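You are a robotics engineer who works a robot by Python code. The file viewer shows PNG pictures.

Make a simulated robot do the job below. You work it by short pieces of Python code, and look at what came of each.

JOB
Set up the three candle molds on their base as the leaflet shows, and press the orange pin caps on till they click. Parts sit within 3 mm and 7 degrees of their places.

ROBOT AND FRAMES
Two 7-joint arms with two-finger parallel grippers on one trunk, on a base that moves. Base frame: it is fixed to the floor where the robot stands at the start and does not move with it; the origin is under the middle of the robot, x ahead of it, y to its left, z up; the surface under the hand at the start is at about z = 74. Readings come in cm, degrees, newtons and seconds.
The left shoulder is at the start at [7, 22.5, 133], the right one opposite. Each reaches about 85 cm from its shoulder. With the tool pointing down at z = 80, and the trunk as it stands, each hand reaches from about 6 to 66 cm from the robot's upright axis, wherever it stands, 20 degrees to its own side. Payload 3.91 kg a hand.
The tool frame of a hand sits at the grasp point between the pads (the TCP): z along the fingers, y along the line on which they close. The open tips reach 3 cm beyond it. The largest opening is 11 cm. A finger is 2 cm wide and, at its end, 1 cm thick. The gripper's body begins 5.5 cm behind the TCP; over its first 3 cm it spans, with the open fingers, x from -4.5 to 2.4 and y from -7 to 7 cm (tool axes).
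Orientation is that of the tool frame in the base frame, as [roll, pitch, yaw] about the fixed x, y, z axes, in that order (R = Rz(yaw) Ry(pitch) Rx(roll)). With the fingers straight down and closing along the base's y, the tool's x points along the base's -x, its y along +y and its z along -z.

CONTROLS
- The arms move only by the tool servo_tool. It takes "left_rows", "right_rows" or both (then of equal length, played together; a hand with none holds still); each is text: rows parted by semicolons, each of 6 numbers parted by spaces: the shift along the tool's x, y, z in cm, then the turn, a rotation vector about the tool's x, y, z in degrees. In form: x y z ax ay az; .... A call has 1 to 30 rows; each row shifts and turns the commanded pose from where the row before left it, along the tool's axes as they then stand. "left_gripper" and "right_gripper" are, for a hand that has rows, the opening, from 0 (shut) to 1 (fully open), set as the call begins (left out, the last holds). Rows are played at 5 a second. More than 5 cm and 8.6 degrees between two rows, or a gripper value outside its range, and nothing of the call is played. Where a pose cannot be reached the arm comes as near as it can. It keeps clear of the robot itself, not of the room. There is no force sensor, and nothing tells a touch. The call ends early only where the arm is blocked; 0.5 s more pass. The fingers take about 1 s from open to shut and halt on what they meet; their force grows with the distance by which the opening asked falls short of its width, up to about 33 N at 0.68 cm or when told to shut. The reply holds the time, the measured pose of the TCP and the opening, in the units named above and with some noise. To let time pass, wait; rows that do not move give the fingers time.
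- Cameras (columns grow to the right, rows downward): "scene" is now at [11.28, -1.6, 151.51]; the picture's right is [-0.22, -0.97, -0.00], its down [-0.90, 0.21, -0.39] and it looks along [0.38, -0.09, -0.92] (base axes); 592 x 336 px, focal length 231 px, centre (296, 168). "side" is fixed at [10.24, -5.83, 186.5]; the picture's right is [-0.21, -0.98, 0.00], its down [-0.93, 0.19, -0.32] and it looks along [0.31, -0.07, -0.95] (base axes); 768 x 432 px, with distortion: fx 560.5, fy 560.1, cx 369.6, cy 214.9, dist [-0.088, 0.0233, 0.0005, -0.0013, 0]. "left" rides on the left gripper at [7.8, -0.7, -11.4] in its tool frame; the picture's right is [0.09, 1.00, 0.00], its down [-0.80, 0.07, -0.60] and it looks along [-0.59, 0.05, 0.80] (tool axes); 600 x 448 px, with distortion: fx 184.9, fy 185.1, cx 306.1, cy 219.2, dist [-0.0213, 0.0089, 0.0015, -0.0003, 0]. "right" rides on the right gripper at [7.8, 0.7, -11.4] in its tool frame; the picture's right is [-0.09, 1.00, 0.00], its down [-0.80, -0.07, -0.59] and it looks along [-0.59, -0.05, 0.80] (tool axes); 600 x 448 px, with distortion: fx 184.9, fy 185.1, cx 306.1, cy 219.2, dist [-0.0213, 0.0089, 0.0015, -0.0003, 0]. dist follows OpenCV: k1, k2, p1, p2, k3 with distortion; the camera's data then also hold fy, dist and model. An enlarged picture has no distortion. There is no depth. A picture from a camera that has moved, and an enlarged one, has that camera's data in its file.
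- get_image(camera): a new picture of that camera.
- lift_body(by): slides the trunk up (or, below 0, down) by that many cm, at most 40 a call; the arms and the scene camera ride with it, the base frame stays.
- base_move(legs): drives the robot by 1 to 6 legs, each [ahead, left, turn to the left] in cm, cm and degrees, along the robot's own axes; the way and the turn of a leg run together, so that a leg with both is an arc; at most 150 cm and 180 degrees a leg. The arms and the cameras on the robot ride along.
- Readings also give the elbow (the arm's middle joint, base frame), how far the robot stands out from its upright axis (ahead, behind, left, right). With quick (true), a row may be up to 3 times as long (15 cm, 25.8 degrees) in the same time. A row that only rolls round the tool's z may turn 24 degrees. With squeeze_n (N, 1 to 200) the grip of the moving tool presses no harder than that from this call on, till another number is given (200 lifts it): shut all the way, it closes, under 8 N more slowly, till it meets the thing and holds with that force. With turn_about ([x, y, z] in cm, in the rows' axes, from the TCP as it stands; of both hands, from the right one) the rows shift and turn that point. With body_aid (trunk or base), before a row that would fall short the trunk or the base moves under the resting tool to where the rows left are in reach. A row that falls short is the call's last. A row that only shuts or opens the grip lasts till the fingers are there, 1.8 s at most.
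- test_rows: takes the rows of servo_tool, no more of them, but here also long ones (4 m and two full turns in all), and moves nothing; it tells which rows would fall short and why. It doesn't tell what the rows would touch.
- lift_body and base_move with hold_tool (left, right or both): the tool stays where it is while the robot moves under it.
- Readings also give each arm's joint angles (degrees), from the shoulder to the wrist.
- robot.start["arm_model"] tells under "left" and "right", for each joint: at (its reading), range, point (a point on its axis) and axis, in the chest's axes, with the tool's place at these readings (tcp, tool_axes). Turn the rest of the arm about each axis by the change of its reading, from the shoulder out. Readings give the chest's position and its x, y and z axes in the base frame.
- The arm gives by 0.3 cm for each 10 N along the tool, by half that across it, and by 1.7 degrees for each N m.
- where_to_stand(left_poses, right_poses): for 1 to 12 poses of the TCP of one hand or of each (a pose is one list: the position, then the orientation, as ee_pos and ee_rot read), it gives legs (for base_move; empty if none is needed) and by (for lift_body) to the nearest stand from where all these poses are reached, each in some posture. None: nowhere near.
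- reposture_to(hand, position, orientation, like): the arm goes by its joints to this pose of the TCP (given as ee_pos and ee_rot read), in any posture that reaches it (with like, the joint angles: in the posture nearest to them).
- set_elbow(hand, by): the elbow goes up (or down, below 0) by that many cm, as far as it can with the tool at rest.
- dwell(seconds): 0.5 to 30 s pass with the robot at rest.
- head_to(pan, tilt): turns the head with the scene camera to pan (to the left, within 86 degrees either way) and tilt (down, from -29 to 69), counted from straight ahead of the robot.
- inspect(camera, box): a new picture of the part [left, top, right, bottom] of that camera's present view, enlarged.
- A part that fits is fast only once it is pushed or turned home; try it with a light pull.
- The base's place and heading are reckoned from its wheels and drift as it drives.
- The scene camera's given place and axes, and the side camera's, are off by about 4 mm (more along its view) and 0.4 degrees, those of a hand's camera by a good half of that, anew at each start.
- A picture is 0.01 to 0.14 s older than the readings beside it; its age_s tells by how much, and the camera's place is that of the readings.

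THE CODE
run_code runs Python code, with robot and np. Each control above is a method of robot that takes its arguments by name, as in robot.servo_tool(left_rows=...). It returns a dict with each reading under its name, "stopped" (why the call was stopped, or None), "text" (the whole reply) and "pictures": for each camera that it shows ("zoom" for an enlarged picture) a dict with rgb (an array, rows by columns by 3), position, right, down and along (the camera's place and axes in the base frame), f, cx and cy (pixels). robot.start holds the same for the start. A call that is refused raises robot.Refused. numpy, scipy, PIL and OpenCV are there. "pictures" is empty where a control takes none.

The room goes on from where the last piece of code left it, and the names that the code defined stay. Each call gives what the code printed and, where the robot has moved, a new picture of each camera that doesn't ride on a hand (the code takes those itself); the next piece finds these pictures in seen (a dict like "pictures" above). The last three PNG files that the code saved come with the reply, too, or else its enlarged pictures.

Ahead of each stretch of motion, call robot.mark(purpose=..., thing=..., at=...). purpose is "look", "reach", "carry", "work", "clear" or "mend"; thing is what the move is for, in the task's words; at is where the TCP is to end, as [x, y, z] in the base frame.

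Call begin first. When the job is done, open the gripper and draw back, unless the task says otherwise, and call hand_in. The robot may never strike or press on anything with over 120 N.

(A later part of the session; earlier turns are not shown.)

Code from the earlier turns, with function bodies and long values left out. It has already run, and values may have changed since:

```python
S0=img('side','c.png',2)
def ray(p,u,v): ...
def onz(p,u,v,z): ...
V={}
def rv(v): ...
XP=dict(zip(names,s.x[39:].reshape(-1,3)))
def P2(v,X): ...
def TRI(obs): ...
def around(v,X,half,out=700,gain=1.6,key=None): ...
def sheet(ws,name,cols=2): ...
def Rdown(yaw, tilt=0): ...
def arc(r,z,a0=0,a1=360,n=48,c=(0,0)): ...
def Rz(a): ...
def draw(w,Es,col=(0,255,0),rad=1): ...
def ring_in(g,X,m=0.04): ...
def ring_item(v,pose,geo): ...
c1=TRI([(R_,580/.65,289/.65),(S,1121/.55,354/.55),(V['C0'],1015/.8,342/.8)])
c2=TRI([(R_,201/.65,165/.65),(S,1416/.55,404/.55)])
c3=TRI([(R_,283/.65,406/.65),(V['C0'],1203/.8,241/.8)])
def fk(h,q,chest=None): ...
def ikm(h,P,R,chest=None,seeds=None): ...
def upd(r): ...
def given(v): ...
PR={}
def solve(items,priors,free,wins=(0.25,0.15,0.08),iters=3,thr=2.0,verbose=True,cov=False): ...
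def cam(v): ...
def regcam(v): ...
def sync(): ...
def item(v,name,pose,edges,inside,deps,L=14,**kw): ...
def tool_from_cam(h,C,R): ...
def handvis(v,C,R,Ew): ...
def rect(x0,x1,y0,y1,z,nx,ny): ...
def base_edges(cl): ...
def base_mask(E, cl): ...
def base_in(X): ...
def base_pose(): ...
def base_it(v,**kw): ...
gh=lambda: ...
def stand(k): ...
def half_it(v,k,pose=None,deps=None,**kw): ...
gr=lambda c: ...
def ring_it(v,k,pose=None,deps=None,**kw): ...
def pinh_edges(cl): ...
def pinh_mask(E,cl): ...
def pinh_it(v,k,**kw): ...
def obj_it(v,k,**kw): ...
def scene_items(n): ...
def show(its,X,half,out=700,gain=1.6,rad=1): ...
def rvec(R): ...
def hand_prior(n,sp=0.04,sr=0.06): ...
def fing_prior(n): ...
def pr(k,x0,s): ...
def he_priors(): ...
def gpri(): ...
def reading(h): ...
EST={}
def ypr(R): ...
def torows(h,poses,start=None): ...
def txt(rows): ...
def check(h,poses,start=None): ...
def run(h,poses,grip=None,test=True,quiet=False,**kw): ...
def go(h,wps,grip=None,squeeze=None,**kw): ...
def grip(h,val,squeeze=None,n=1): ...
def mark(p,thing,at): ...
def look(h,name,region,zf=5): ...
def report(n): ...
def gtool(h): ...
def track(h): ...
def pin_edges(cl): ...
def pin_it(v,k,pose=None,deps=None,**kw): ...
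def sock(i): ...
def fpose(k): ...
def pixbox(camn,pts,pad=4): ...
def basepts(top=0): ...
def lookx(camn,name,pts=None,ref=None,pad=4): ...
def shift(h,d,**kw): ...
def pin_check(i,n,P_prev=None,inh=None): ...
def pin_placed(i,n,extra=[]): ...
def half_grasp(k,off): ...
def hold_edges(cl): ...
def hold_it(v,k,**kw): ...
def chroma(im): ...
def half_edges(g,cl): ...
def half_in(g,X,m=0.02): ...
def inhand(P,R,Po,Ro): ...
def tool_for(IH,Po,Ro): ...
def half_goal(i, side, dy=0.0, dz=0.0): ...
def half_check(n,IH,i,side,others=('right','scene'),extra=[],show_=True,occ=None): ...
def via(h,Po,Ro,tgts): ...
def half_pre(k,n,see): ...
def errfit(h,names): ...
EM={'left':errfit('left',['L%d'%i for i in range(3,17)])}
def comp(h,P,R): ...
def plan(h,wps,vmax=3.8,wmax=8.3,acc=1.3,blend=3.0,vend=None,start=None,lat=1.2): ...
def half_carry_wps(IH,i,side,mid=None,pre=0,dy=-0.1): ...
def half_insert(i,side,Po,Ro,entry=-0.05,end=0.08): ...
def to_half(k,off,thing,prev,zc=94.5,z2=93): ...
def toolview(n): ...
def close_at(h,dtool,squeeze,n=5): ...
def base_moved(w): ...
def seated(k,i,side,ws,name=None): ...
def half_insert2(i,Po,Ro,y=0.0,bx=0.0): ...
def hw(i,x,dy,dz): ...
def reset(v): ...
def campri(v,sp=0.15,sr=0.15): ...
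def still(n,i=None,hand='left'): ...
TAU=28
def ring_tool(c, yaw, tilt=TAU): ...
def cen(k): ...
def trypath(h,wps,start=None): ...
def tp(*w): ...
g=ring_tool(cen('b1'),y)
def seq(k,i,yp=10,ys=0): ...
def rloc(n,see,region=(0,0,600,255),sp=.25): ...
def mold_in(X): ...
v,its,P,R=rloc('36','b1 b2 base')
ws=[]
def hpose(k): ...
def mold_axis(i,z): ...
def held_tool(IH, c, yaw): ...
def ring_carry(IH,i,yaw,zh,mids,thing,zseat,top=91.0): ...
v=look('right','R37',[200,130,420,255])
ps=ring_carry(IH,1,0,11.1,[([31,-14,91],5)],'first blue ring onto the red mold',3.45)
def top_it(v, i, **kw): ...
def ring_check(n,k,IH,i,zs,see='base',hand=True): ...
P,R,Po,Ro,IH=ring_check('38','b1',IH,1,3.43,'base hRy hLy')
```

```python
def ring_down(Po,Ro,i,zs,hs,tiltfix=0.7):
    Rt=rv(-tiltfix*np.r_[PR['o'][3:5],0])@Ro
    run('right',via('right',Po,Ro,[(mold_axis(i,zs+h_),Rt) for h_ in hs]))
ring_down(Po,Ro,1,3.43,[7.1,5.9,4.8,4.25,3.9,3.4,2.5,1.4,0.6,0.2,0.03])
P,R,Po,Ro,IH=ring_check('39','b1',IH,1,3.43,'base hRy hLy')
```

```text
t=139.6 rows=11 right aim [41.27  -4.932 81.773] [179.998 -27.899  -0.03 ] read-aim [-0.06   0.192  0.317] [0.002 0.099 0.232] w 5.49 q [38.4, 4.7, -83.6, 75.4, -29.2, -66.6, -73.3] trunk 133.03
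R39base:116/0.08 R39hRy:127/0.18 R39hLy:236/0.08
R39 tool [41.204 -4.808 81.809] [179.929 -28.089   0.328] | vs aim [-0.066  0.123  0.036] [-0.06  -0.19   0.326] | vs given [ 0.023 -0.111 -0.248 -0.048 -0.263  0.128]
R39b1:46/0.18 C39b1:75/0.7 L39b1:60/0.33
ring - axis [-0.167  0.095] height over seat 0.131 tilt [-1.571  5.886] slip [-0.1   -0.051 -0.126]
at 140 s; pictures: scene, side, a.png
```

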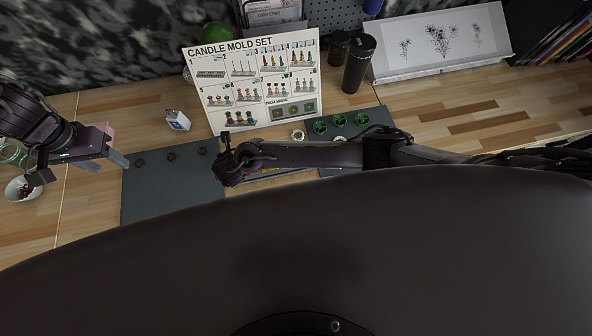

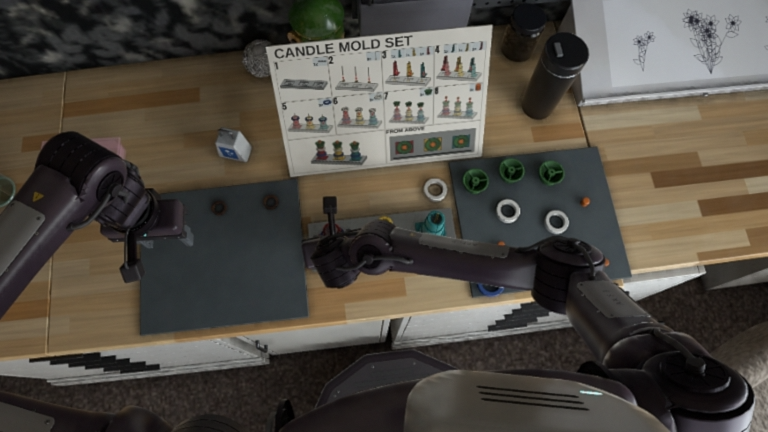

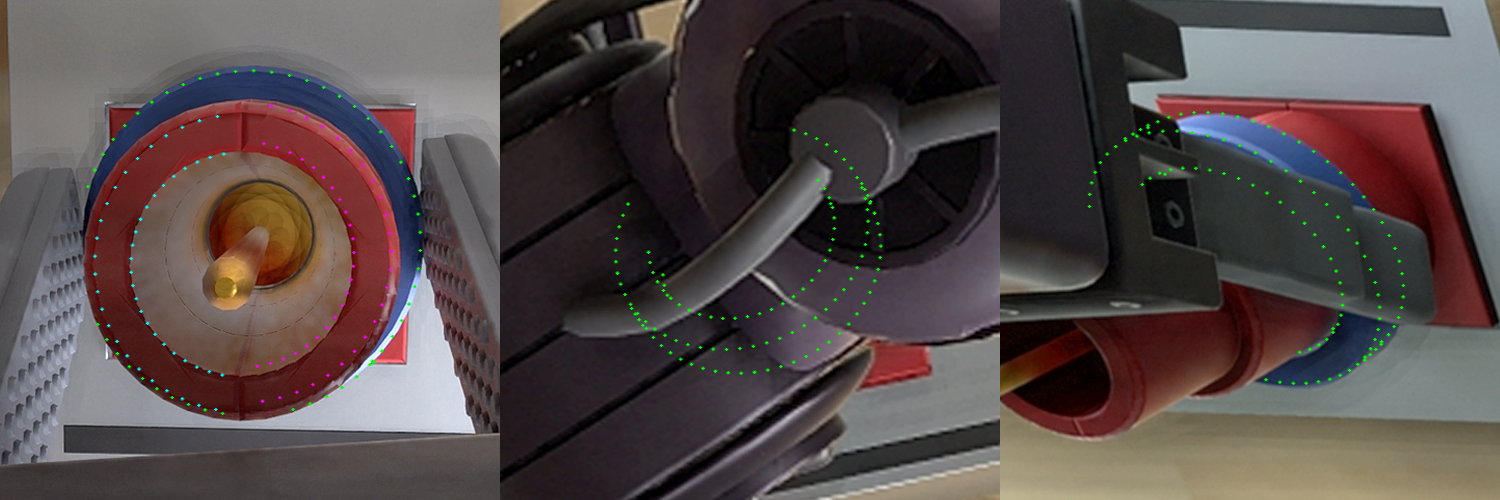

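```python
mark('clear','first blue ring',EST['right'][0]+[0,0,11])
grip('right',0.66)
def to_ring(k,yaw,thing,mids,up=93.8,dz=0.05):
    P0,R0_=EST['right'];g=comp('right',*ring_tool(cen(k)+[0,0,dz],yaw))
    mark('reach',thing,g[0])
    wps=[(np.r_[P0[:2],up],R0_)]+[(np.array(m,float),Rdown(y_,TAU)) for m,y_ in mids]+[(g[0]+[0,0,5],g[1]),g]
    ps=plan('right',wps,blend=[2]+[5]*len(mids)+[3],vend=(0.5,0.4))
    print(np.array([p+r_@[-1,0,3] for p,r_ in ps]).round(1).tolist());return ps
ps=to_ring('b2',10,'second blue ring',[([30,-14,94],5)],up=94.5)
run('right',ps)
v,its,P,R=rloc('40','b2 w2 w3 base')
print('ring in tool',R.T@(cen('b2')-P),'lowest corner above mat',(P+R@[-1,0,3])[2]-PR['zs'][1])
sheet([show(its,cen('b2'),6,500)],'a.png',1)
ws=still('40',1)
def ring_seated(k,i,zs,ws,extra_occ=None):
    x0=np.r_[mold_axis(i,zs),0,0,0];PR['s'+k]=x0.copy()
    ri=[ring_it(w,k,fpose('s'+k),['s'+k],occ=mold_in) for w in ws]
    solve(ri,[pr('s'+k,x0,[.2,.2,.3,4,4,.01])],['s'+k],wins=(0.3,0.2,0.12,0.07,0.05))
    print(k,'off seat',PR['s'+k]-x0)
    sheet([show([it],x0[:3]+[0,0,1.5],6,500,gain=2) for it in ri],'b.png',len(ri))
ring_seated('b1',1,3.43,ws)
```

```text
t=140.9 rows=1 right aim [41.27  -4.932 81.773] [179.998 -27.899  -0.03 ] read-aim [-0.15   0.082  0.207] [-0.087  0.199  0.185] w 7.33 q [38.3, 4.8, -83.6, 75.3, -29.3, -66.5, -73.3] trunk 133.03
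[[41.8, -4.9, 79.4], [41.8, -4.9, 81.4], [41.8, -4.9, 84.7], [41.8, -4.9, 88.1], [41.7, -5.0, 90.2], [41.0, -5.6, 91.2], [39.4, -6.8, 91.3], [36.9, -8.9, 91.2], [33.9, -11.3, 91.0], [31.6, -13.9, 90.4], [30.2, -16.9, 89.2], [29.6, -20.2, 87.5], [29.2, -23.5, 85.7], [28.7, -26.8, 83.9], [28.2, -30.1, 82.1], [27.9, -32.7, 80.5], [27.7, -34.0, 78.7], [27.6, -34.3, 76.4], [27.6, -34.3, 75.2], [27.6, -34.3, 74.7]]
t=145.2 rows=20 right aim [ 27.109 -34.429  77.864] [180. -28.  10.] read-aim [-0.019  0.069  0.286] [ 0.087  0.015 -0.053] w 7.33 q [42.3, 60.2, -113.9, 110.5, 9.7, -42.0, -98.8] trunk 133.02
R40b2:154/0.07 R40w2:121/0.11 R40w3:147/0.14 R40base:186/0.09
R40 tool [ 27.139 -34.474  77.914] [179.97  -28.014   9.951] | vs aim [ 0.03  -0.045  0.05 ] [-0.023 -0.018 -0.063] | vs given [ 0.086 -0.106 -0.342 -0.098 -0.12  -0.011]
ring in tool [-0.882 -0.051  3.369] lowest corner above mat 0.2704340605109792
C40b1:116/0.23 S40b1:120/0.24 L40b1:111/0.19
b1 off seat [-0.064  0.049 -0.138 -0.015  2.054 -0.   ]
at 145 s; pictures: scene, side, a.png, b.png
```

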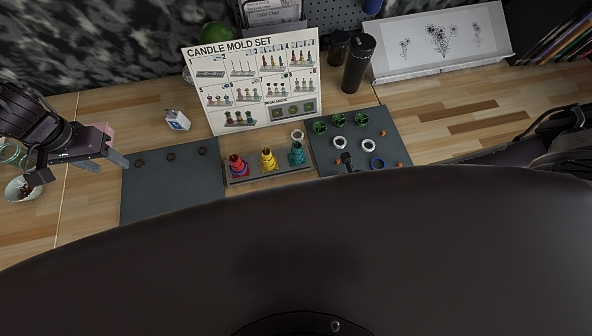

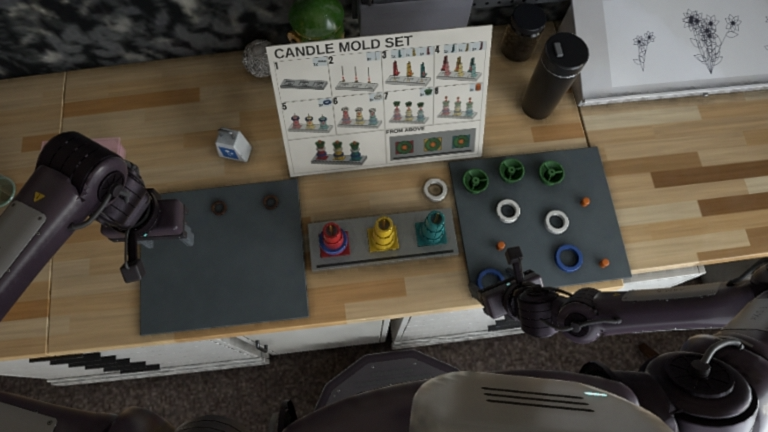

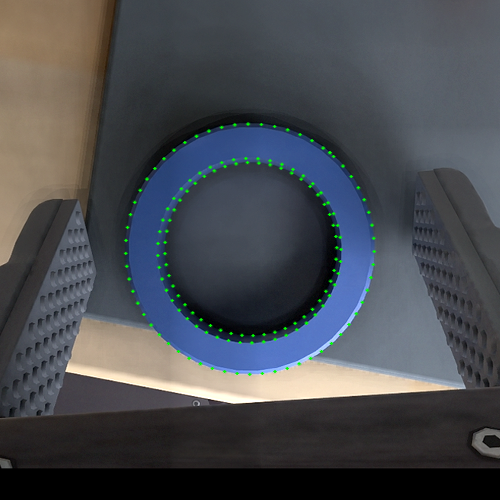

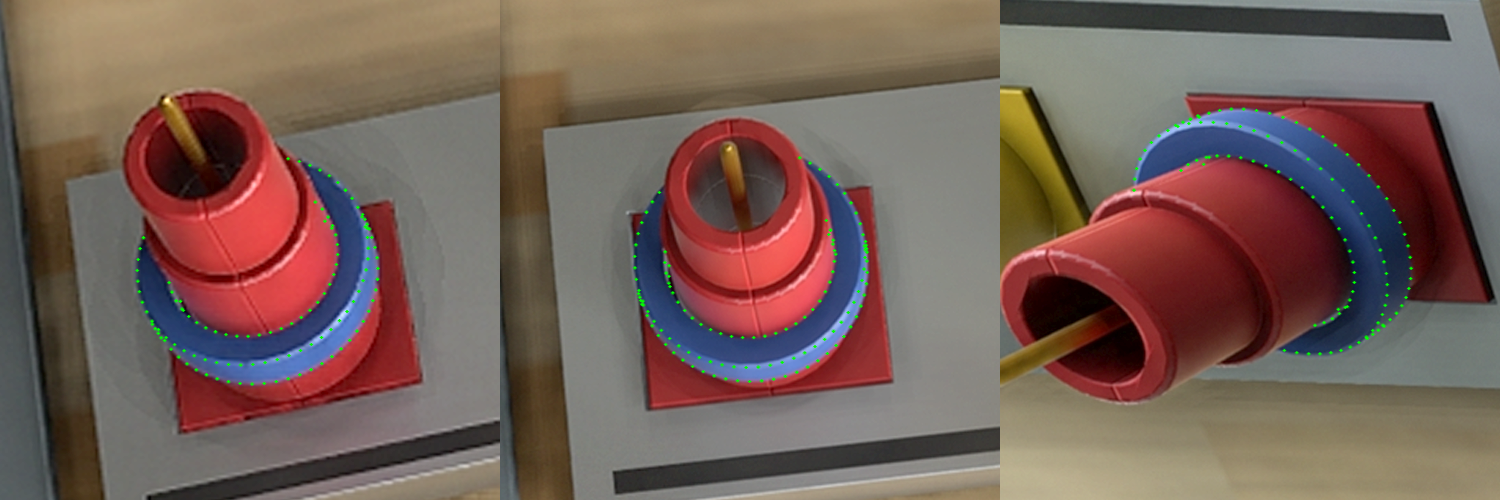

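```python
def close_world(h,dw,squeeze,n=6): return close_at(h,EST[h][1].T@np.array(dw,float),squeeze,n)
close_world('right',[0,0,-0.1],15)
IH=inhand(P+[0,0,-0.1],R,cen('b2'),np.eye(3));IH[0][1]=-0.02
EM['right']=np.array([-0.05,0.07,0,0,0])
ps=ring_carry(IH,0,0,11.1,[([31,-24,91],5)],'second blue ring onto the yellow mold',3.35)
run('right',ps)
def ring_check(n,k,IH,i,zs,see='base',use=('L',)):
    v,its,P,R=rloc(n,see)
    pts=np.r_[basepts(),basepts()+[0,0,14]];ws=[]
    for u in use:
        w=lookx({'L':'left','C':'scene','S':'side'}[u],u+n,pts);ws.append(w)
        if u!='S': solve([base_it(w,occ=mold_in)],[campri(w,.25)],['cam_'+w['name']],wins=(0.5,0.4,0.25,0.15,0.08),verbose=False)
    sync()
    Po=P+R@IH[0];Ro=R@IH[1];x0=np.r_[Po,rvec(Ro@Rz(-ypr(Ro)[2]))[:2],0];PR['o']=x0.copy()
    ri=[ring_it(w,k,fpose('o'),['o'],occ=mold_in,wt=1 if w is v else .25) for w in [v]+ws]
    solve(ri,[pr('o',x0,[.3,.3,.1,1,1,.01])],['o'],wins=(0.3,0.2,0.12,0.07,0.05))
    Po,Ro=fpose('o')();IH2=inhand(P,R,Po,Ro);IH2=(IH2[0],IH[1])
    z=Po[2]-sock(i)[2]-0.03
    print('ring - axis',(Po-mold_axis(i,z))[:2],'height over seat',round(z-zs,3),'tilt',PR['o'][3:5],'slip',IH2[0]-IH[0])
    sheet([show([ri[0]]+top_it(v,i),Po+[0,0,.6],4.2,500,gain=2)]+[show([it],Po+[0,0,.6],5.5,500,gain=2) for it in ri[1:]],'a.png',len(ri))
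    return P,R,Po,Ro,IH2
P,R,Po,Ro,IH=ring_check('41','b2',IH,0,3.35,'base hRt hLt w1')
```

```text
t=147.3 rows=6 right aim [ 27.109 -34.429  77.764] [180. -28.  10.] read-aim [0.041 0.019 0.336] [-0.297  0.149  0.46 ] w 5.44 q [42.3, 60.1, -113.9, 110.3, 9.7, -42.0, -99.3] trunk 133.02
[[27.9, -34.3, 75.1], [28.0, -34.1, 76.9], [28.3, -33.1, 79.4], [28.9, -31.1, 82.0], [29.5, -28.9, 84.8], [30.2, -26.8, 87.5], [31.2, -24.6, 89.6], [32.9, -22.5, 90.7], [35.2, -20.2, 91.0], [37.8, -17.9, 91.0], [39.7, -16.2, 91.0], [40.8, -15.3, 90.6], [41.2, -14.9, 89.3], [41.2, -14.9, 87.5], [41.2, -14.9, 86.6], [41.2, -14.9, 86.2]]
t=151.5 rows=16 right aim [ 40.44  -14.899  89.446] [179.97  -28.014   0.   ] read-aim [0.03  0.019 0.244] [-0.063  0.214  0.267] w 5.44 q [60.8, 19.4, -94.9, 98.5, -64.7, -55.4, -27.7] trunk 132.97
R41base:131/0.09 R41hRt:171/0.21 R41hLt:219/0.08 R41w1:162/0.13
R41 tool [ 40.472 -14.959  89.448] [179.761 -28.156   0.373] | vs aim [ 0.031 -0.06   0.002] [-0.185 -0.142  0.274] | vs given [ 0.097 -0.155 -0.163  0.114 -0.229  0.039]
R41b2:145/0.04 L41b2:101/0.3
ring - axis [ 0.077 -0.138] height over seat 7.778 tilt [-0.06   0.193] slip [-0.     0.001 -0.027]
at 152 s; pictures: scene, side, a.png
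```

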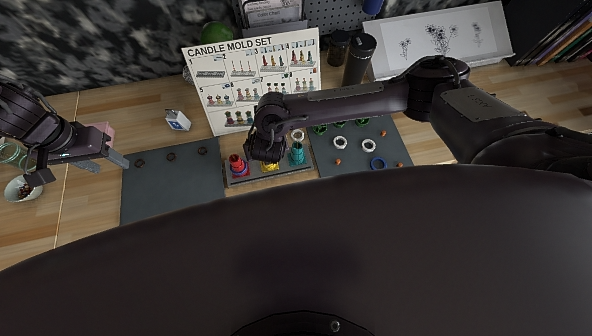

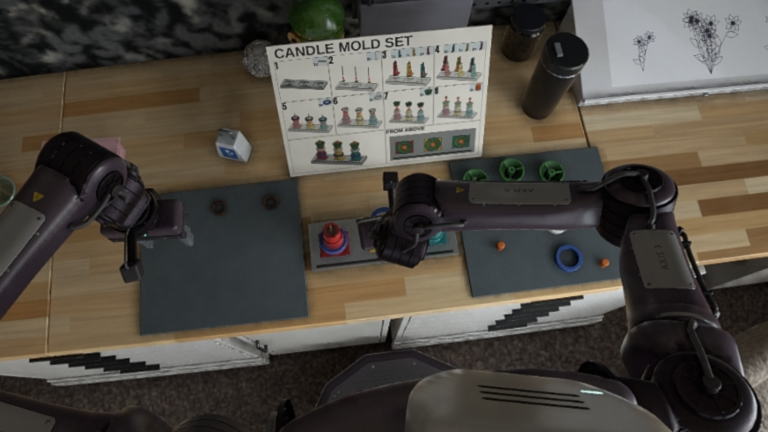

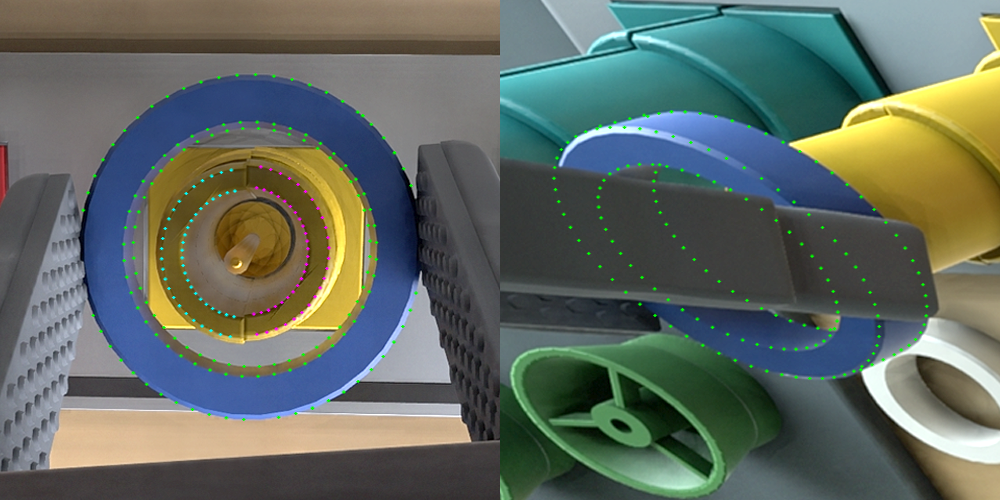

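```python
ring_down(Po,Ro,0,3.35,[7.2,6.0,4.9,4.35,4.0,3.5,2.5,1.4,0.6,0.2,0.0],0.5)
P,R,Po,Ro,IH=ring_check('42','b2',IH,0,3.35,'base hRt hLt w1')
```

```text
t=154.0 rows=11 right aim [ 40.359 -14.742  81.667] [180.004 -28.111  -0.016] read-aim [-0.109  0.032  0.323] [-0.093  0.21   0.267] w 5.44 q [58.7, 16.7, -106.2, 88.7, -43.4, -53.3, -39.3] trunk 132.98
R42base:135/0.13 R42hRt:121/0.19 R42hLt:233/0.09 R42w1:157/0.17
R42 tool [ 40.307 -14.756  81.758] [179.694 -28.131   0.391] | vs aim [-0.052 -0.015  0.091] [-0.274 -0.021  0.261] | vs given [ 0.025  0.047 -0.08   0.051 -0.091  0.019]
R42b2:47/0.18 L42b2:78/0.41
ring - axis [-0.189  0.091] height over seat 0.144 tilt [-1.417  1.777] slip [-0.061 -0.05  -0.097]
at 154 s; pictures: scene, side, a.png
```

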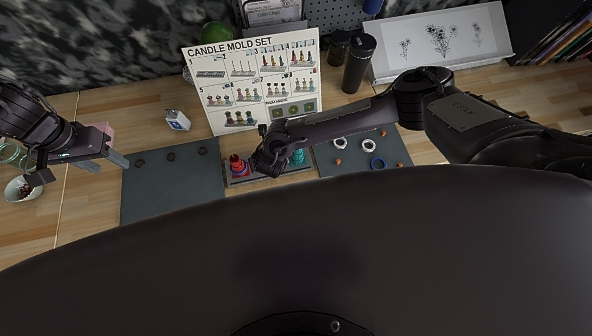

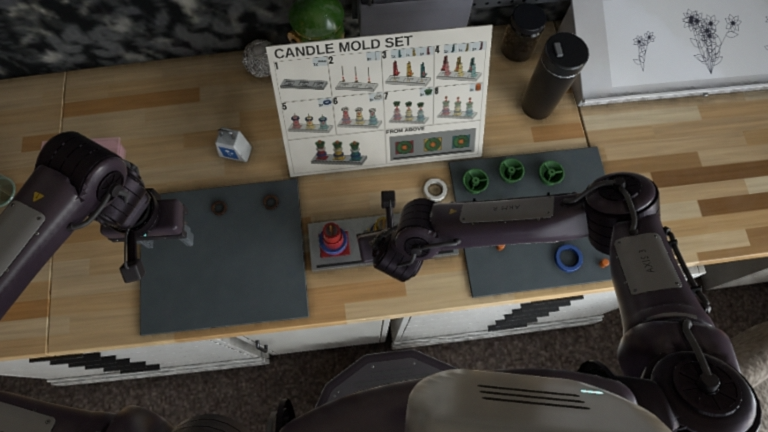

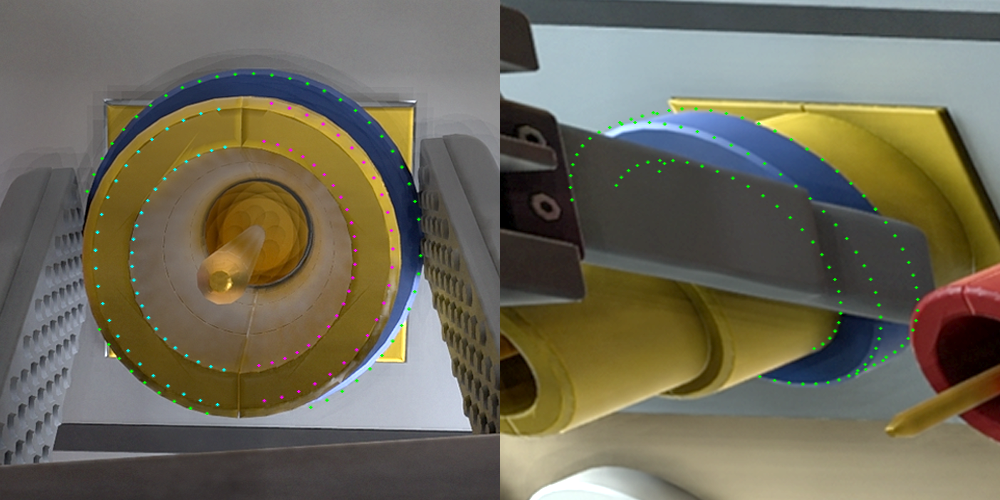

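```python
EM['right']=np.array([0,0,0.03,0,0])
mark('clear','second blue ring',EST['right'][0]+[0,0,11])
grip('right',0.66)
ps=to_ring('b3',0,'third blue ring',[([32,-28,94.5],0)],up=94.5,dz=0.0)
run('right',ps)
v,its,P,R=rloc('43','b3 w2 w3 base')
print('ring in tool',R.T@(cen('b3')-P),'lowest corner above mat',(P+R@[-1,0,3])[2]-PR['zs'][1])
sheet([show(its,cen('b3'),9,600)],'a.png',1)
ws=still('43');ring_seated('b2',0,3.35,ws)
```

```text
t=154.8 rows=1 right aim [ 40.359 -14.742  81.667] [180.004 -28.111  -0.016] read-aim [-0.039  0.092  0.203] [-0.182  0.31   0.32 ] w 7.26 q [58.7, 16.6, -106.3, 88.6, -43.3, -53.2, -39.3] trunk 132.97
[[40.9, -14.7, 79.2], [40.9, -14.7, 81.1], [40.9, -14.7, 84.1], [40.9, -14.7, 87.5], [40.9, -14.8, 89.9], [40.5, -15.3, 91.0], [39.7, -16.7, 91.4], [38.2, -19.0, 91.4], [36.2, -22.1, 91.4], [34.3, -25.2, 91.3], [32.9, -28.5, 90.7], [32.0, -31.8, 89.5], [31.6, -35.0, 87.9], [31.1, -38.3, 86.3], [30.7, -41.5, 84.6], [30.2, -44.7, 83.0], [29.8, -47.9, 81.5], [29.5, -50.1, 80.1], [29.3, -51.2, 78.3], [29.3, -51.5, 76.2], [29.3, -51.5, 75.1], [29.3, -51.5, 74.7]]
t=160.2 rows=22 right aim [ 28.74  -51.473  77.784] [180. -28.   0.] read-aim [ 0.07  -0.127  0.316] [-0.089  0.2    0.253] w 7.26 q [49.6, 74.8, -117.2, 101.2, 5.4, -23.0, -90.0] trunk 133.03
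R43b3:150/0.05 R43w2:150/0.15 R43w3:161/0.13 R43base:67/0.1
R43 tool [ 28.899 -51.478  77.841] [179.647 -28.142   0.363] | vs aim [ 0.159 -0.005  0.057] [-0.311 -0.143  0.198] | vs given [ 0.047 -0.029 -0.353 -0.096 -0.266 -0.083]
ring in tool [-0.976 -0.021  3.237] lowest corner above mat 0.19797980825228478
C43b2:116/0.27 S43b2:121/0.22 L43b2:111/0.28
b2 off seat [-0.131  0.045 -0.002 -0.13   2.31  -0.   ]
at 160 s; pictures: scene, side, a.png, b.png
```

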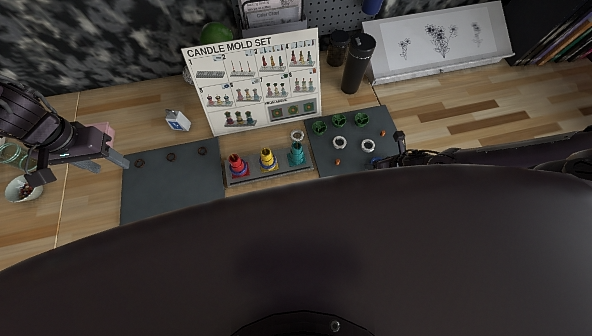

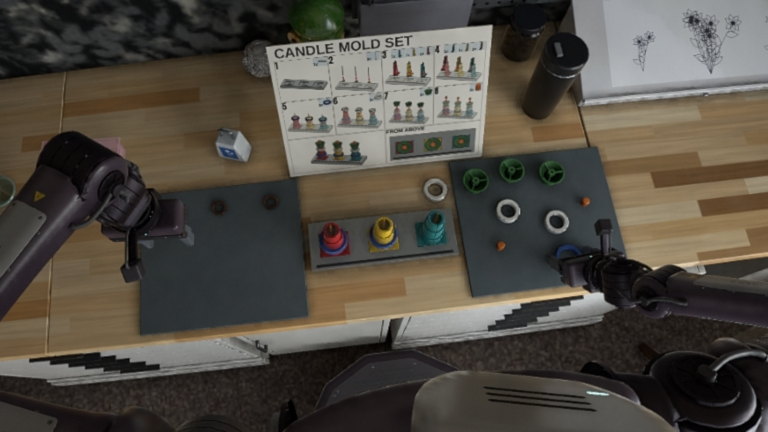

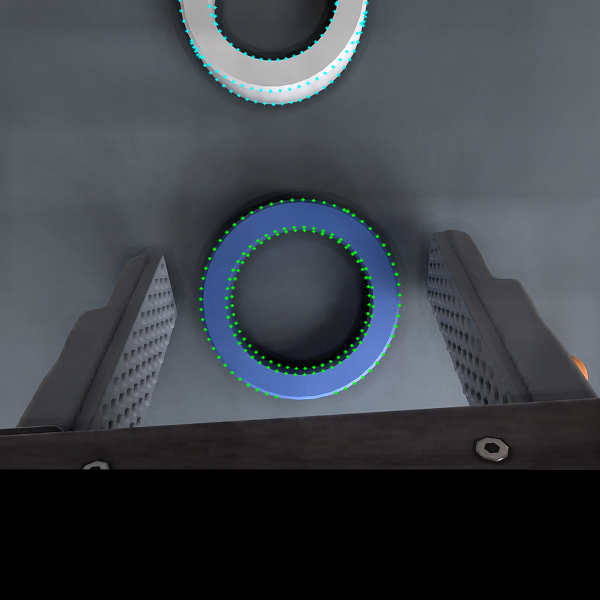

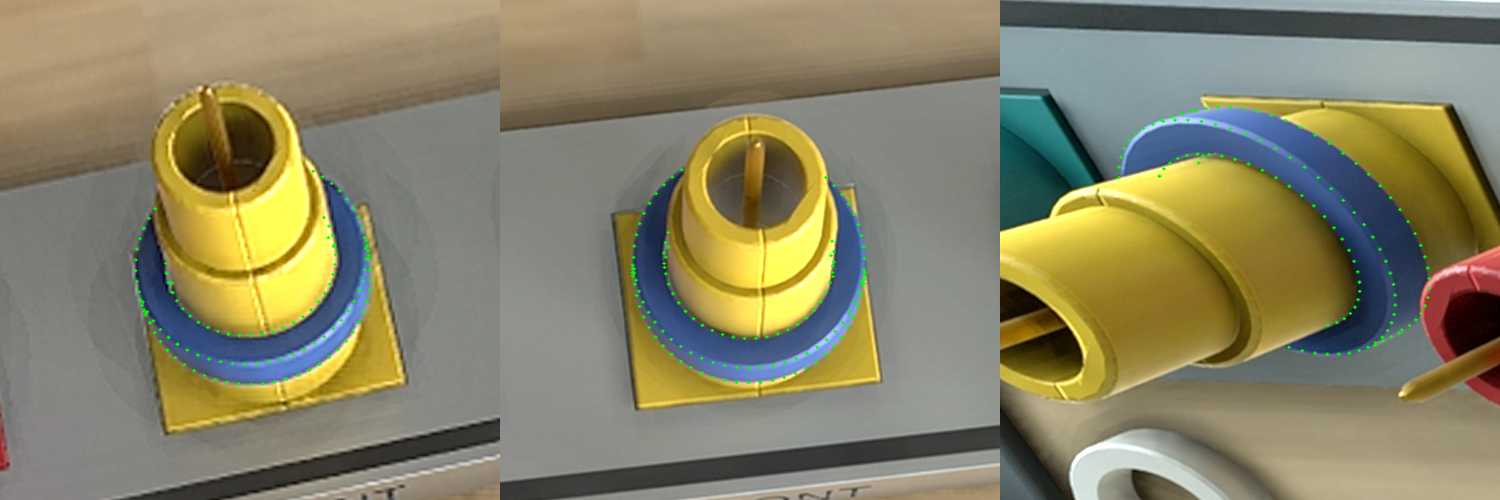

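```python
grip('right',0.0,squeeze=15)
IH=inhand(P,R,cen('b3'),np.eye(3));IH[0][1]=-0.02
ps=ring_carry(IH,-1,-3,11.1,[([33,-37,91],0)],'third blue ring onto the teal mold',3.35)
run('right',ps)
P,R,Po,Ro,IH=ring_check('44','b3',IH,-1,3.35,'base w2 w1')
```

```text
t=162.0 rows=1 right aim [ 28.74  -51.473  77.784] [180. -28.   0.] read-aim [0.21  0.103 0.426] [-0.177  0.2    0.206] w 5.52 q [49.5, 75.0, -117.0, 101.4, 5.3, -23.2, -90.1] trunk 133.03
[[29.4, -51.5, 75.2], [29.5, -51.1, 77.1], [29.8, -49.8, 79.4], [30.4, -47.4, 81.6], [31.1, -44.6, 84.1], [31.8, -41.9, 86.6], [32.5, -39.1, 88.9], [33.8, -36.0, 90.5], [35.5, -32.8, 91.0], [37.5, -29.6, 91.0], [39.0, -26.9, 91.0], [39.9, -25.4, 90.7], [40.3, -24.8, 89.6], [40.4, -24.7, 87.6], [40.4, -24.7, 86.6], [40.4, -24.7, 86.1]]
t=166.0 rows=16 right aim [ 39.688 -24.693  89.442] [179.647 -28.142  -3.   ] read-aim [ 0.042 -0.077  0.418] [-0.137 -0.151  0.33 ] w 5.52 q [62.9, 37.8, -98.4, 109.7, -55.0, -53.7, -35.0] trunk 132.95
R44base:177/0.08 R44w2:168/0.1 R44w1:165/0.11
R44 tool [ 39.697 -24.719  89.54 ] [179.424 -28.469  -2.576] | vs aim [ 0.008 -0.026  0.098] [-0.212 -0.317  0.318] | vs given [-0.074  0.021 -0.228 -0.143 -0.067 -0.146]
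R44b3:138/0.04 L44b3:58/0.17
ring - axis [ 0.035 -0.039] height over seat 7.805 tilt [-0.526 -0.338] slip [-0.     0.004  0.019]
at 166 s; pictures: scene, side, a.png
```

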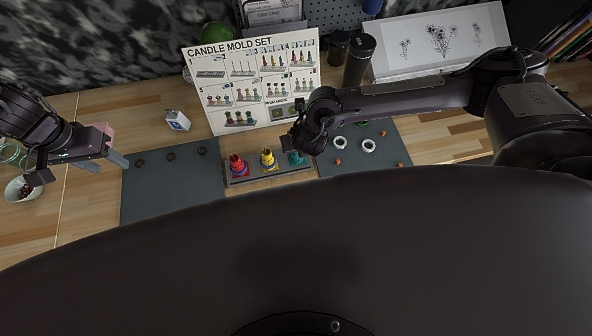

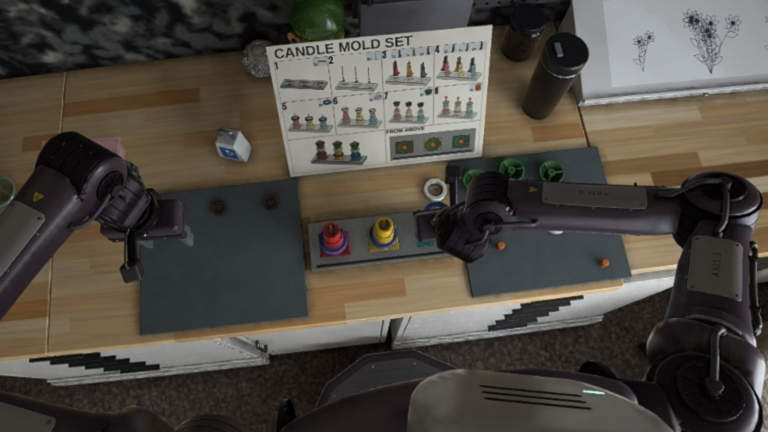

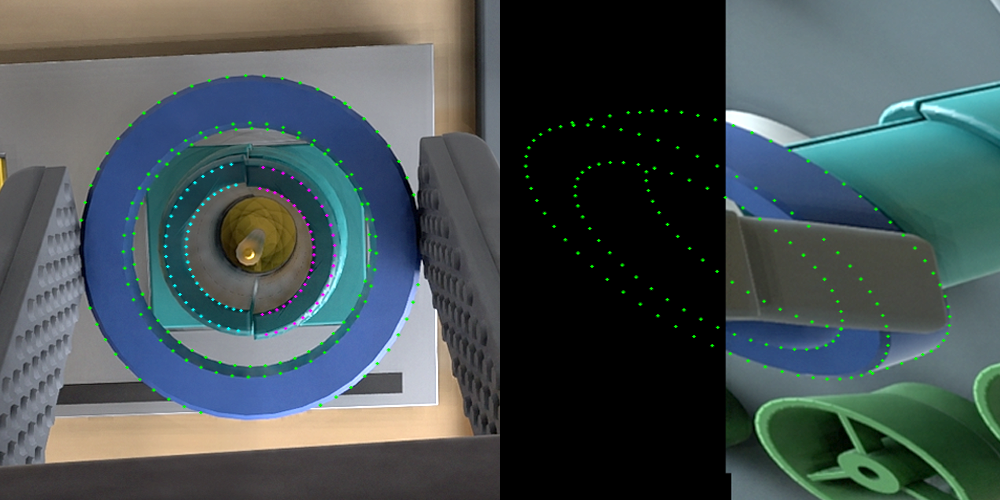

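```python
Po2=Po-[0.06,0,0]
ring_down(Po2,Ro,-1,3.35,[7.2,6.0,4.9,4.35,4.0,3.5,2.5,1.4,0.6,0.2,-0.03],0.5)
P,R,Po,Ro,IH=ring_check('45','b3',IH,-1,3.35,'base w2 w1')
```

```text
t=168.4 rows=11 right aim [ 39.742 -24.65   81.609] [179.935 -27.959  -3.135] read-aim [-0.052 -0.06   0.371] [-0.204  0.07   0.425] w 5.52 q [60.4, 33.6, -109.1, 98.5, -34.1, -51.4, -46.9] trunk 132.98
R45base:123/0.08 R45w2:163/0.14 R45w1:165/0.12
R45 tool [ 39.798 -24.651  81.792] [179.549 -27.994  -2.622] | vs aim [ 0.056 -0.001  0.183] [-0.342 -0.018  0.332] | vs given [ 0.123 -0.066 -0.238 -0.014 -0.089  0.08 ]
R45b3:45/0.07 L45b3:66/0.35
ring - axis [0.094 0.03 ] height over seat -0.022 tilt [0.526 0.828] slip [-0.031 -0.012  0.067]
at 168 s; pictures: scene, side, a.png
```

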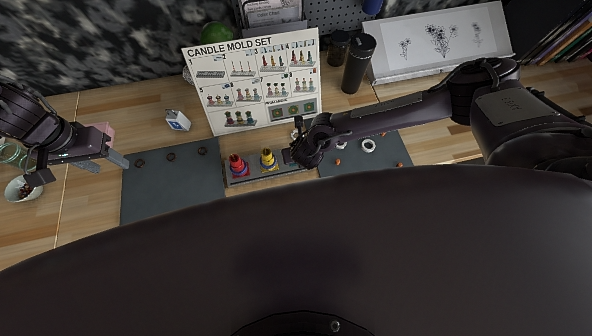

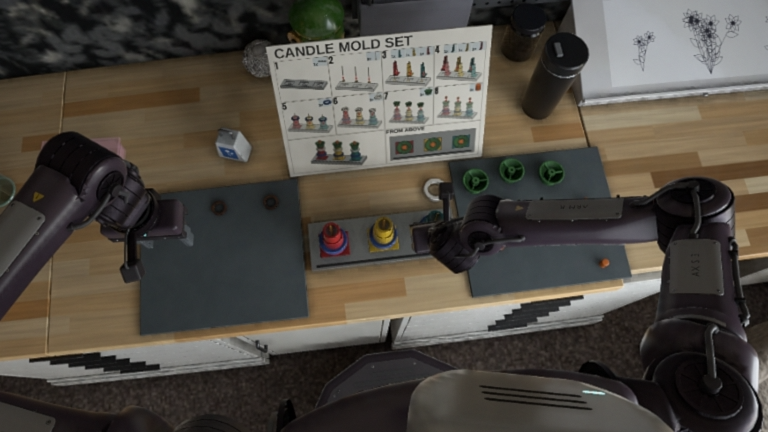

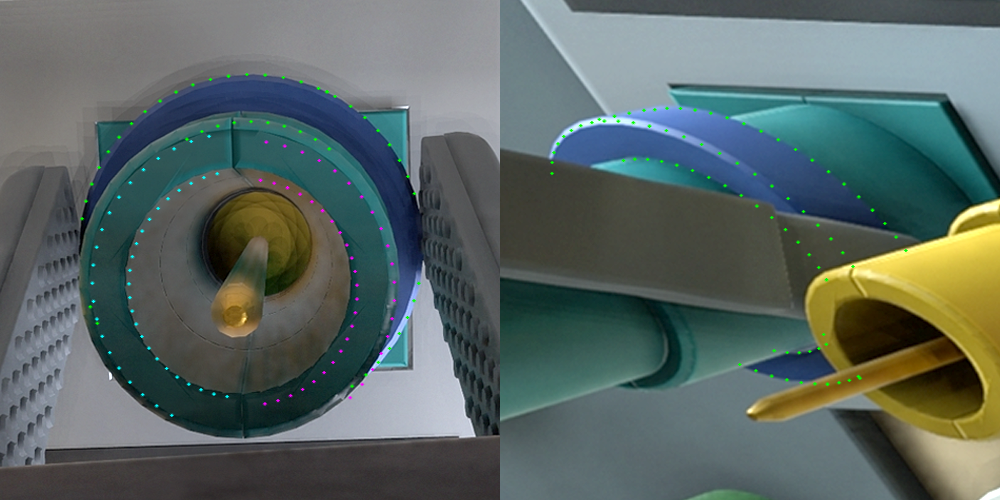

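```python
def boxpts(lo,hi,s=0.5):
    ax=[np.linspace(a,b,max(2,int((b-a)/s)+1)) for a,b in zip(lo,hi)];G=np.stack(np.meshgrid(*ax,indexing='ij'),-1).reshape(-1,3)
    return G[((G==np.array(lo))|(G==np.array(hi))).any(1)]
BODY=np.vstack([boxpts([-4.5,-7,-8.5],[2.4,7,-5.5]),boxpts([-5,-7,-12],[3.5,7,-8.5],1),boxpts([-4.5,-4.5,-22],[4.5,4.5,-12],1),boxpts([6,-2.5,-15.5],[11,2.5,-10],1)])
def fingers(w): return np.vstack([boxpts([-1,w/2,0.8],[1,w/2+1.05,3],.4),boxpts([-1.1,w/2,-5.5],[1.1,w/2+1.7,0.8],.4),boxpts([-1,-w/2-1.05,0.8],[1,-w/2,3],.4),boxpts([-1.1,-w/2-1.7,-5.5],[1.1,-w/2,0.8],.4)])
lf0=XP['lfL'];lf1=XP['lfR'];lft=TRI([(V['S0'],*P2(V['S0'],onz(S0,492,26,100))[0])])if 0 else None
o,d=ray(S0,492.5,26);e=(lf1-lf0)/np.linalg.norm(lf1-lf0);t=((lf1-o)@e)/(d@e);lft=o+t*d;print('leaflet top right',lft)
ln=np.cross(e,lft-lf1);ln/=np.linalg.norm(ln);ln*=-np.sign(ln[0])
def dcyl(X,c,r,z1): dr=np.hypot(X[:,0]-c[0],X[:,1]-c[1])-r;dz=X[:,2]-z1;return np.where((dr>0)&(dz>0),np.hypot(dr,dz),np.maximum(dr,dz))
def dbox(X,P,R,lo,hi): x=(X-P)@R;q=np.maximum(np.array(lo)-x,x-np.array(hi));return np.linalg.norm(np.maximum(q,0),axis=1)+np.minimum(q.max(1),0)
OBS={}
for i in(1,0,-1):
    c=sock(i);OBS[f'pin{i}']=[(c,0.25,88.35)];OBS[f'mold{i}']=[(c,1.7,85.6),(c,2.05,82.5),(c,2.85,79.7)]
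for k in('f1','f2','f3'): OBS[k]=[(XP[k],2.75,77.45)]
for k in('w1','w2','w3'): OBS[k]=[(cen(k),2.5,cen(k)[2]+1.2)]
for k,c in(('c1',c1),('c2',c2),('c3',c3)): OBS[k]=[(c[0],1.0,76.6)]
th=onz(S0,538,103,74);OBS['thermos']=[(th,4.5,101)];print('thermos',th)
def clearance(poses,w,skip=(),h='right',extra=None):
    H=np.vstack([BODY,fingers(w)]+([extra] if extra is not None else []));best={};P0,R0_=EST[h];pp_=[]
    for p,r_ in poses:
        pp_+=[((p+P0)/2,R0_@rv(rvec(R0_.T@r_)/2)),(p,r_)];P0,R0_=p,r_
    Pb,Rb=base_pose()
    for j,(p,r_) in enumerate(pp_):
        X=H@r_.T+p;ds={k:min(dcyl(X,*c).min() for c in cs) for k,cs in OBS.items() if k not in skip}
        ds['base']=dbox(X,Pb,Rb,[-5,-15,-3],[5.05,15,0]).min();ds['matR']=dbox(X,XP['mrBL']*[1,1,0]+[0,0,74.53],Rb,[-30,-34,-1],[0,0,0]).min()
        s=(X-lf1)@e;m=(s<1)&(s>-43);ds['leaflet']=((X[m]-lf1)@ln).min() if m.any() else 99
        for k,d_ in ds.items():
            if d_<best.get(k,(99,))[0]: best[k]=(round(float(d_),2),j//2)
    print('clearance',{k:v for k,v in sorted(best.items(),key=lambda kv:kv[1][0]) if v[0]<3})
def flat_tool(c,yaw,tip=0.2): return np.array(c)+[0,0,3+tip],Rdown(yaw)
g=flat_tool(cen('w1'),-65);g=(g[0]-[0.05,0,0.1],g[1])
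P0,R0_=EST['right']
wps=[(np.r_[P0[:2],94.2],R0_),(np.r_[g[0][:2],94],g[1]),g]
ps=plan('right',wps,blend=[2,2.5],vend=(0.5,0.4));print(len(ps),check('right',ps));clearance(ps,6.6,('w1',))
```

```text
leaflet top right [ 69.653 -41.428 101.314]
thermos [ 66.035 -57.157  74.   ]
24 every row is in reach
clearance {'base': (0.21, 23), 'mold-1': (0.42, 0), 'pin-1': (0.83, 0), 'matR': (1.0, 22), 'leaflet': (1.99, 23), 'mold0': (2.55, 0)}
at 168 s; pictures: scene, side
```

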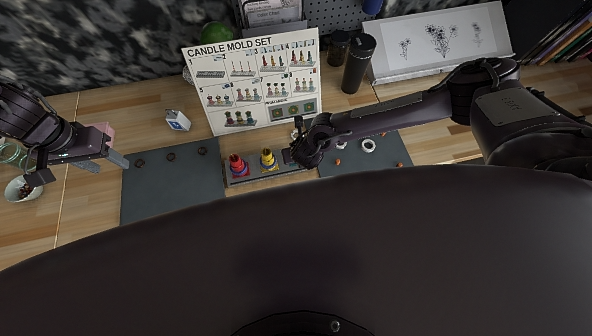

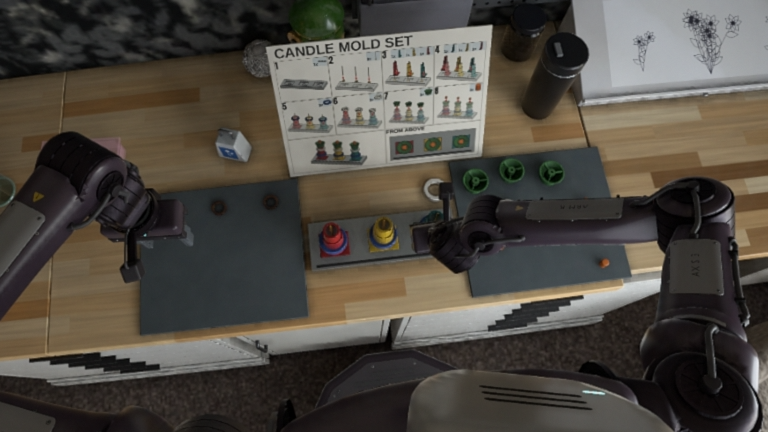

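```python
sv=EST['right']
for y in(-70,-60,-52,-45,-38):
    g=flat_tool(cen('w1'),y);EST['right']=(g[0]+[0,0,12],g[1]);print(y,end=' ');clearance([(g[0]+[0,0,z],g[1]) for z in(9,6,4,2,0)],6.2,('w1',))
EST['right']=sv
```

```text
-70 clearance {'mold-1': (0.07, 4), 'base': (0.31, 4), 'matR': (1.39, 4), 'pin-1': (1.52, 3), 'leaflet': (2.07, 4)}
-60 clearance {'base': (0.43, 4), 'matR': (0.85, 4), 'mold-1': (1.11, 4), 'leaflet': (2.25, 4), 'pin-1': (2.56, 3)}
-52 clearance {'matR': (0.48, 4), 'base': (0.68, 4), 'mold-1': (1.98, 4), 'f1': (2.45, 4), 'leaflet': (2.48, 4)}
-45 clearance {'matR': (0.22, 4), 'base': (1.13, 4), 'f1': (1.93, 4), 'mold-1': (2.57, 4), 'leaflet': (2.73, 4)}
-38 clearance {'matR': (0.02, 4), 'f1': (1.46, 4), 'base': (1.69, 4), 'leaflet': (2.36, 4)}
at 168 s; pictures: none, as the robot has not moved
```

```python
EM['right']=np.array([0.04,-0.02,0.1,0,0])
mark('clear','third blue ring',EST['right'][0]+[0,0,11])
grip('right',0.57)
g=flat_tool(cen('w1'),-55);gc=comp('right',*g)
P0,R0_=EST['right']
mark('reach','first white ring',g[0])
wps=[(np.r_[P0[:2],94.2],R0_),(np.r_[gc[0][:2],94],g[1]),(gc[0]+[0,0,2.8],g[1])]
ps=plan('right',wps,blend=[2,2.5],vend=(0.7,0.4));clearance(ps,6.3,('w1',))
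run('right',ps)
v,its,P,R=rloc('46','w1 w2 base')
print('ring in tool',R.T@(cen('w1')-P))
sheet([show(its,cen('w1'),9,600)],'a.png',1)
```

```text
t=169.5 rows=1 right aim [ 39.742 -24.65   81.609] [179.935 -27.959  -3.135] read-aim [-0.012  0.04   0.351] [-0.199  0.17   0.325] w 6.28 q [60.3, 33.6, -109.2, 98.4, -33.9, -51.3, -46.9] trunk 132.97
clearance {'mold-1': (0.27, 0), 'pin-1': (0.83, 0), 'base': (1.26, 21), 'matR': (2.2, 21), 'mold0': (2.68, 0), 'f1': (2.93, 21)}
t=174.5 rows=22 right aim [ 49.991 -28.118  79.644] [180.   0. -55.] read-aim [0.019 0.078 0.316] [-0.336  0.13   0.399] w 6.28 q [67.6, 12.0, -106.4, 48.7, -60.0, -3.6, -1.3] trunk 132.82
R46w1:164/0.1 R46w2:151/0.14 R46base:10/0.14
R46 tool [ 50.086 -28.066  79.698] [179.572  -0.388 -54.488] | vs aim [0.095 0.052 0.054] [-0.564  0.125  0.511] | vs given [ 0.102  0.052 -0.244 -0.174  0.013  0.053]
ring in tool [-0.014  0.042  5.955]
at 175 s; pictures: scene, side, a.png
```

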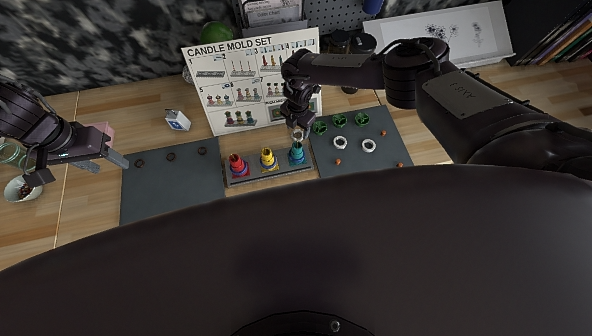

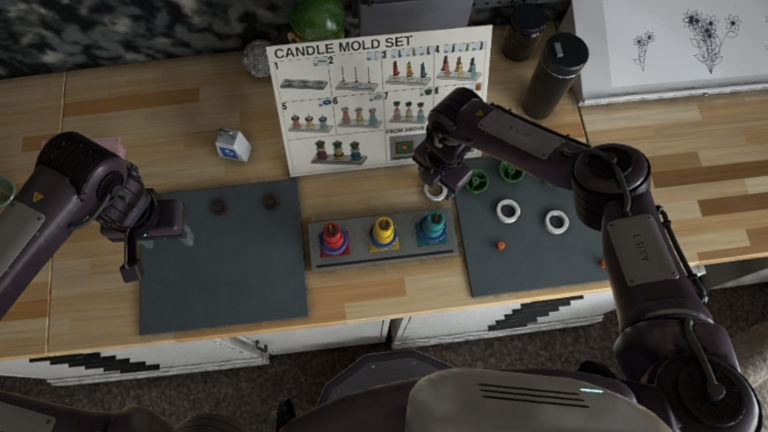

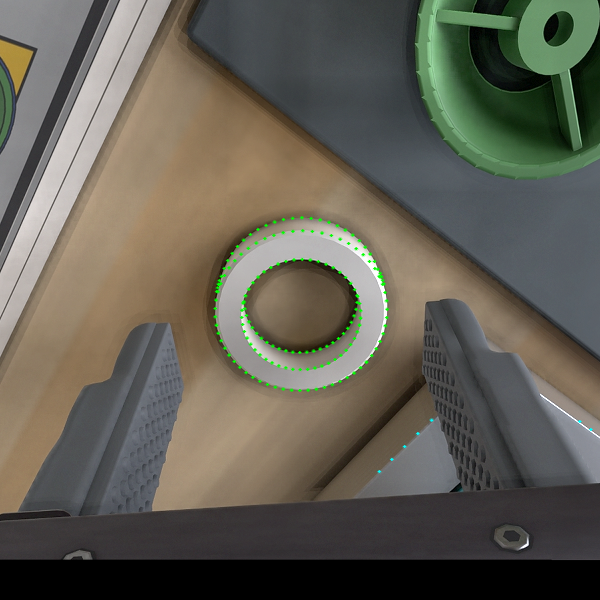

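```python
EST['right']=(P,rv([0.15,0,-0.1])@R);EM['right']=np.array([0,0,0.03,0,0])
go('right',[g],vend=(0.5,0.3))
v,its,P,R=rloc('47','w1 w2',region=(0,0,600,255))
print('ring in tool',R.T@(cen('w1')-P))
grip('right',0.0,squeeze=15)
IH=inhand(P,R,cen('w1'),np.eye(3));IH[0][1]=-0.02
def ring_carry(IH,i,yaw,zh,mids,thing,zseat,top=91.0,lift=3.5,b0=3):
    P0,R0_=EST['right'];c=mold_axis(i,zh)
    mark('carry',thing,held_tool(IH,mold_axis(i,zseat),yaw)[0])
    wps=[(P0+[0,0,lift],R0_)]+[held_tool(IH,m,y) for m,y in mids]+[comp('right',*held_tool(IH,np.r_[c[:2],top],yaw)),comp('right',*held_tool(IH,c,yaw))]
    ps=plan('right',wps,blend=[b0]+[5]*len(mids)+[2.0],vend=(0.6,0.6))
    print(np.array([p+r_@IH[0] for p,r_ in ps]).round(1).tolist());return ps
ps=ring_carry(IH,1,-55,11.1,[([49,-17,91],-55)],'first white ring onto the red mold',7.35,lift=8,b0=4)
ringpts=lambda IH,r,h:np.vstack([arc(r,0,n=24)[:,:3],arc(r,h,n=24)[:,:3]])@IH[1].T+IH[0]
clearance(ps,4.9,('w1',),extra=ringpts(IH,2.45,1.2));print(check('right',ps))
```

```text
t=175.7 rows=4 right aim [ 50.031 -28.138  76.944] [180.   0. -55.] read-aim [-0.091 -0.042  0.236] [ 0.164  0.115 -0.1  ] w 6.28 q [64.4, 8.9, -107.5, 41.6, -57.0, -1.8, -3.8] trunk 132.82
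R47w1:163/0.12 R47w2:133/0.14
R47 tool [ 50.021 -28.182  76.963] [179.904   0.041 -55.003] | vs aim [-0.01  -0.044  0.019] [-0.021  0.102 -0.003] | vs given [ 0.054 -0.015 -0.209 -0.089  0.055 -0.027]
ring in tool [-0.028 -0.039  3.219]
t=177.5 rows=1 right aim [ 50.031 -28.138  76.944] [180.   0. -55.] read-aim [-0.011  0.018  0.196] [ 0.221  0.033 -0.1  ] w 4.69 q [64.4, 8.9, -107.4, 41.6, -56.9, -2.0, -3.8] trunk 132.82
[[50.0, -28.1, 74.4], [50.0, -28.1, 76.3], [50.0, -28.0, 79.3], [49.9, -26.9, 82.1], [49.7, -24.8, 84.5], [49.5, -22.0, 86.9], [49.1, -19.0, 89.1], [48.1, -15.9, 90.5], [46.5, -12.7, 91.0], [44.7, -9.5, 91.0], [43.3, -7.0, 91.0], [42.4, -5.5, 90.7], [42.1, -4.9, 89.5], [42.1, -4.9, 87.6], [42.1, -4.9, 86.6], [42.1, -4.9, 86.1]]
clearance {'mold1': (0.86, 15), 'matR': (1.03, 0), 'base': (1.18, 0), 'mold-1': (1.65, 0), 'pin1': (2.13, 13), 'f1': (2.81, 0), 'leaflet': (2.99, 0)}
every row is in reach
at 177 s; pictures: scene, side, 1333_zoom.png, 1334_zoom.png, 1335_zoom.png
```

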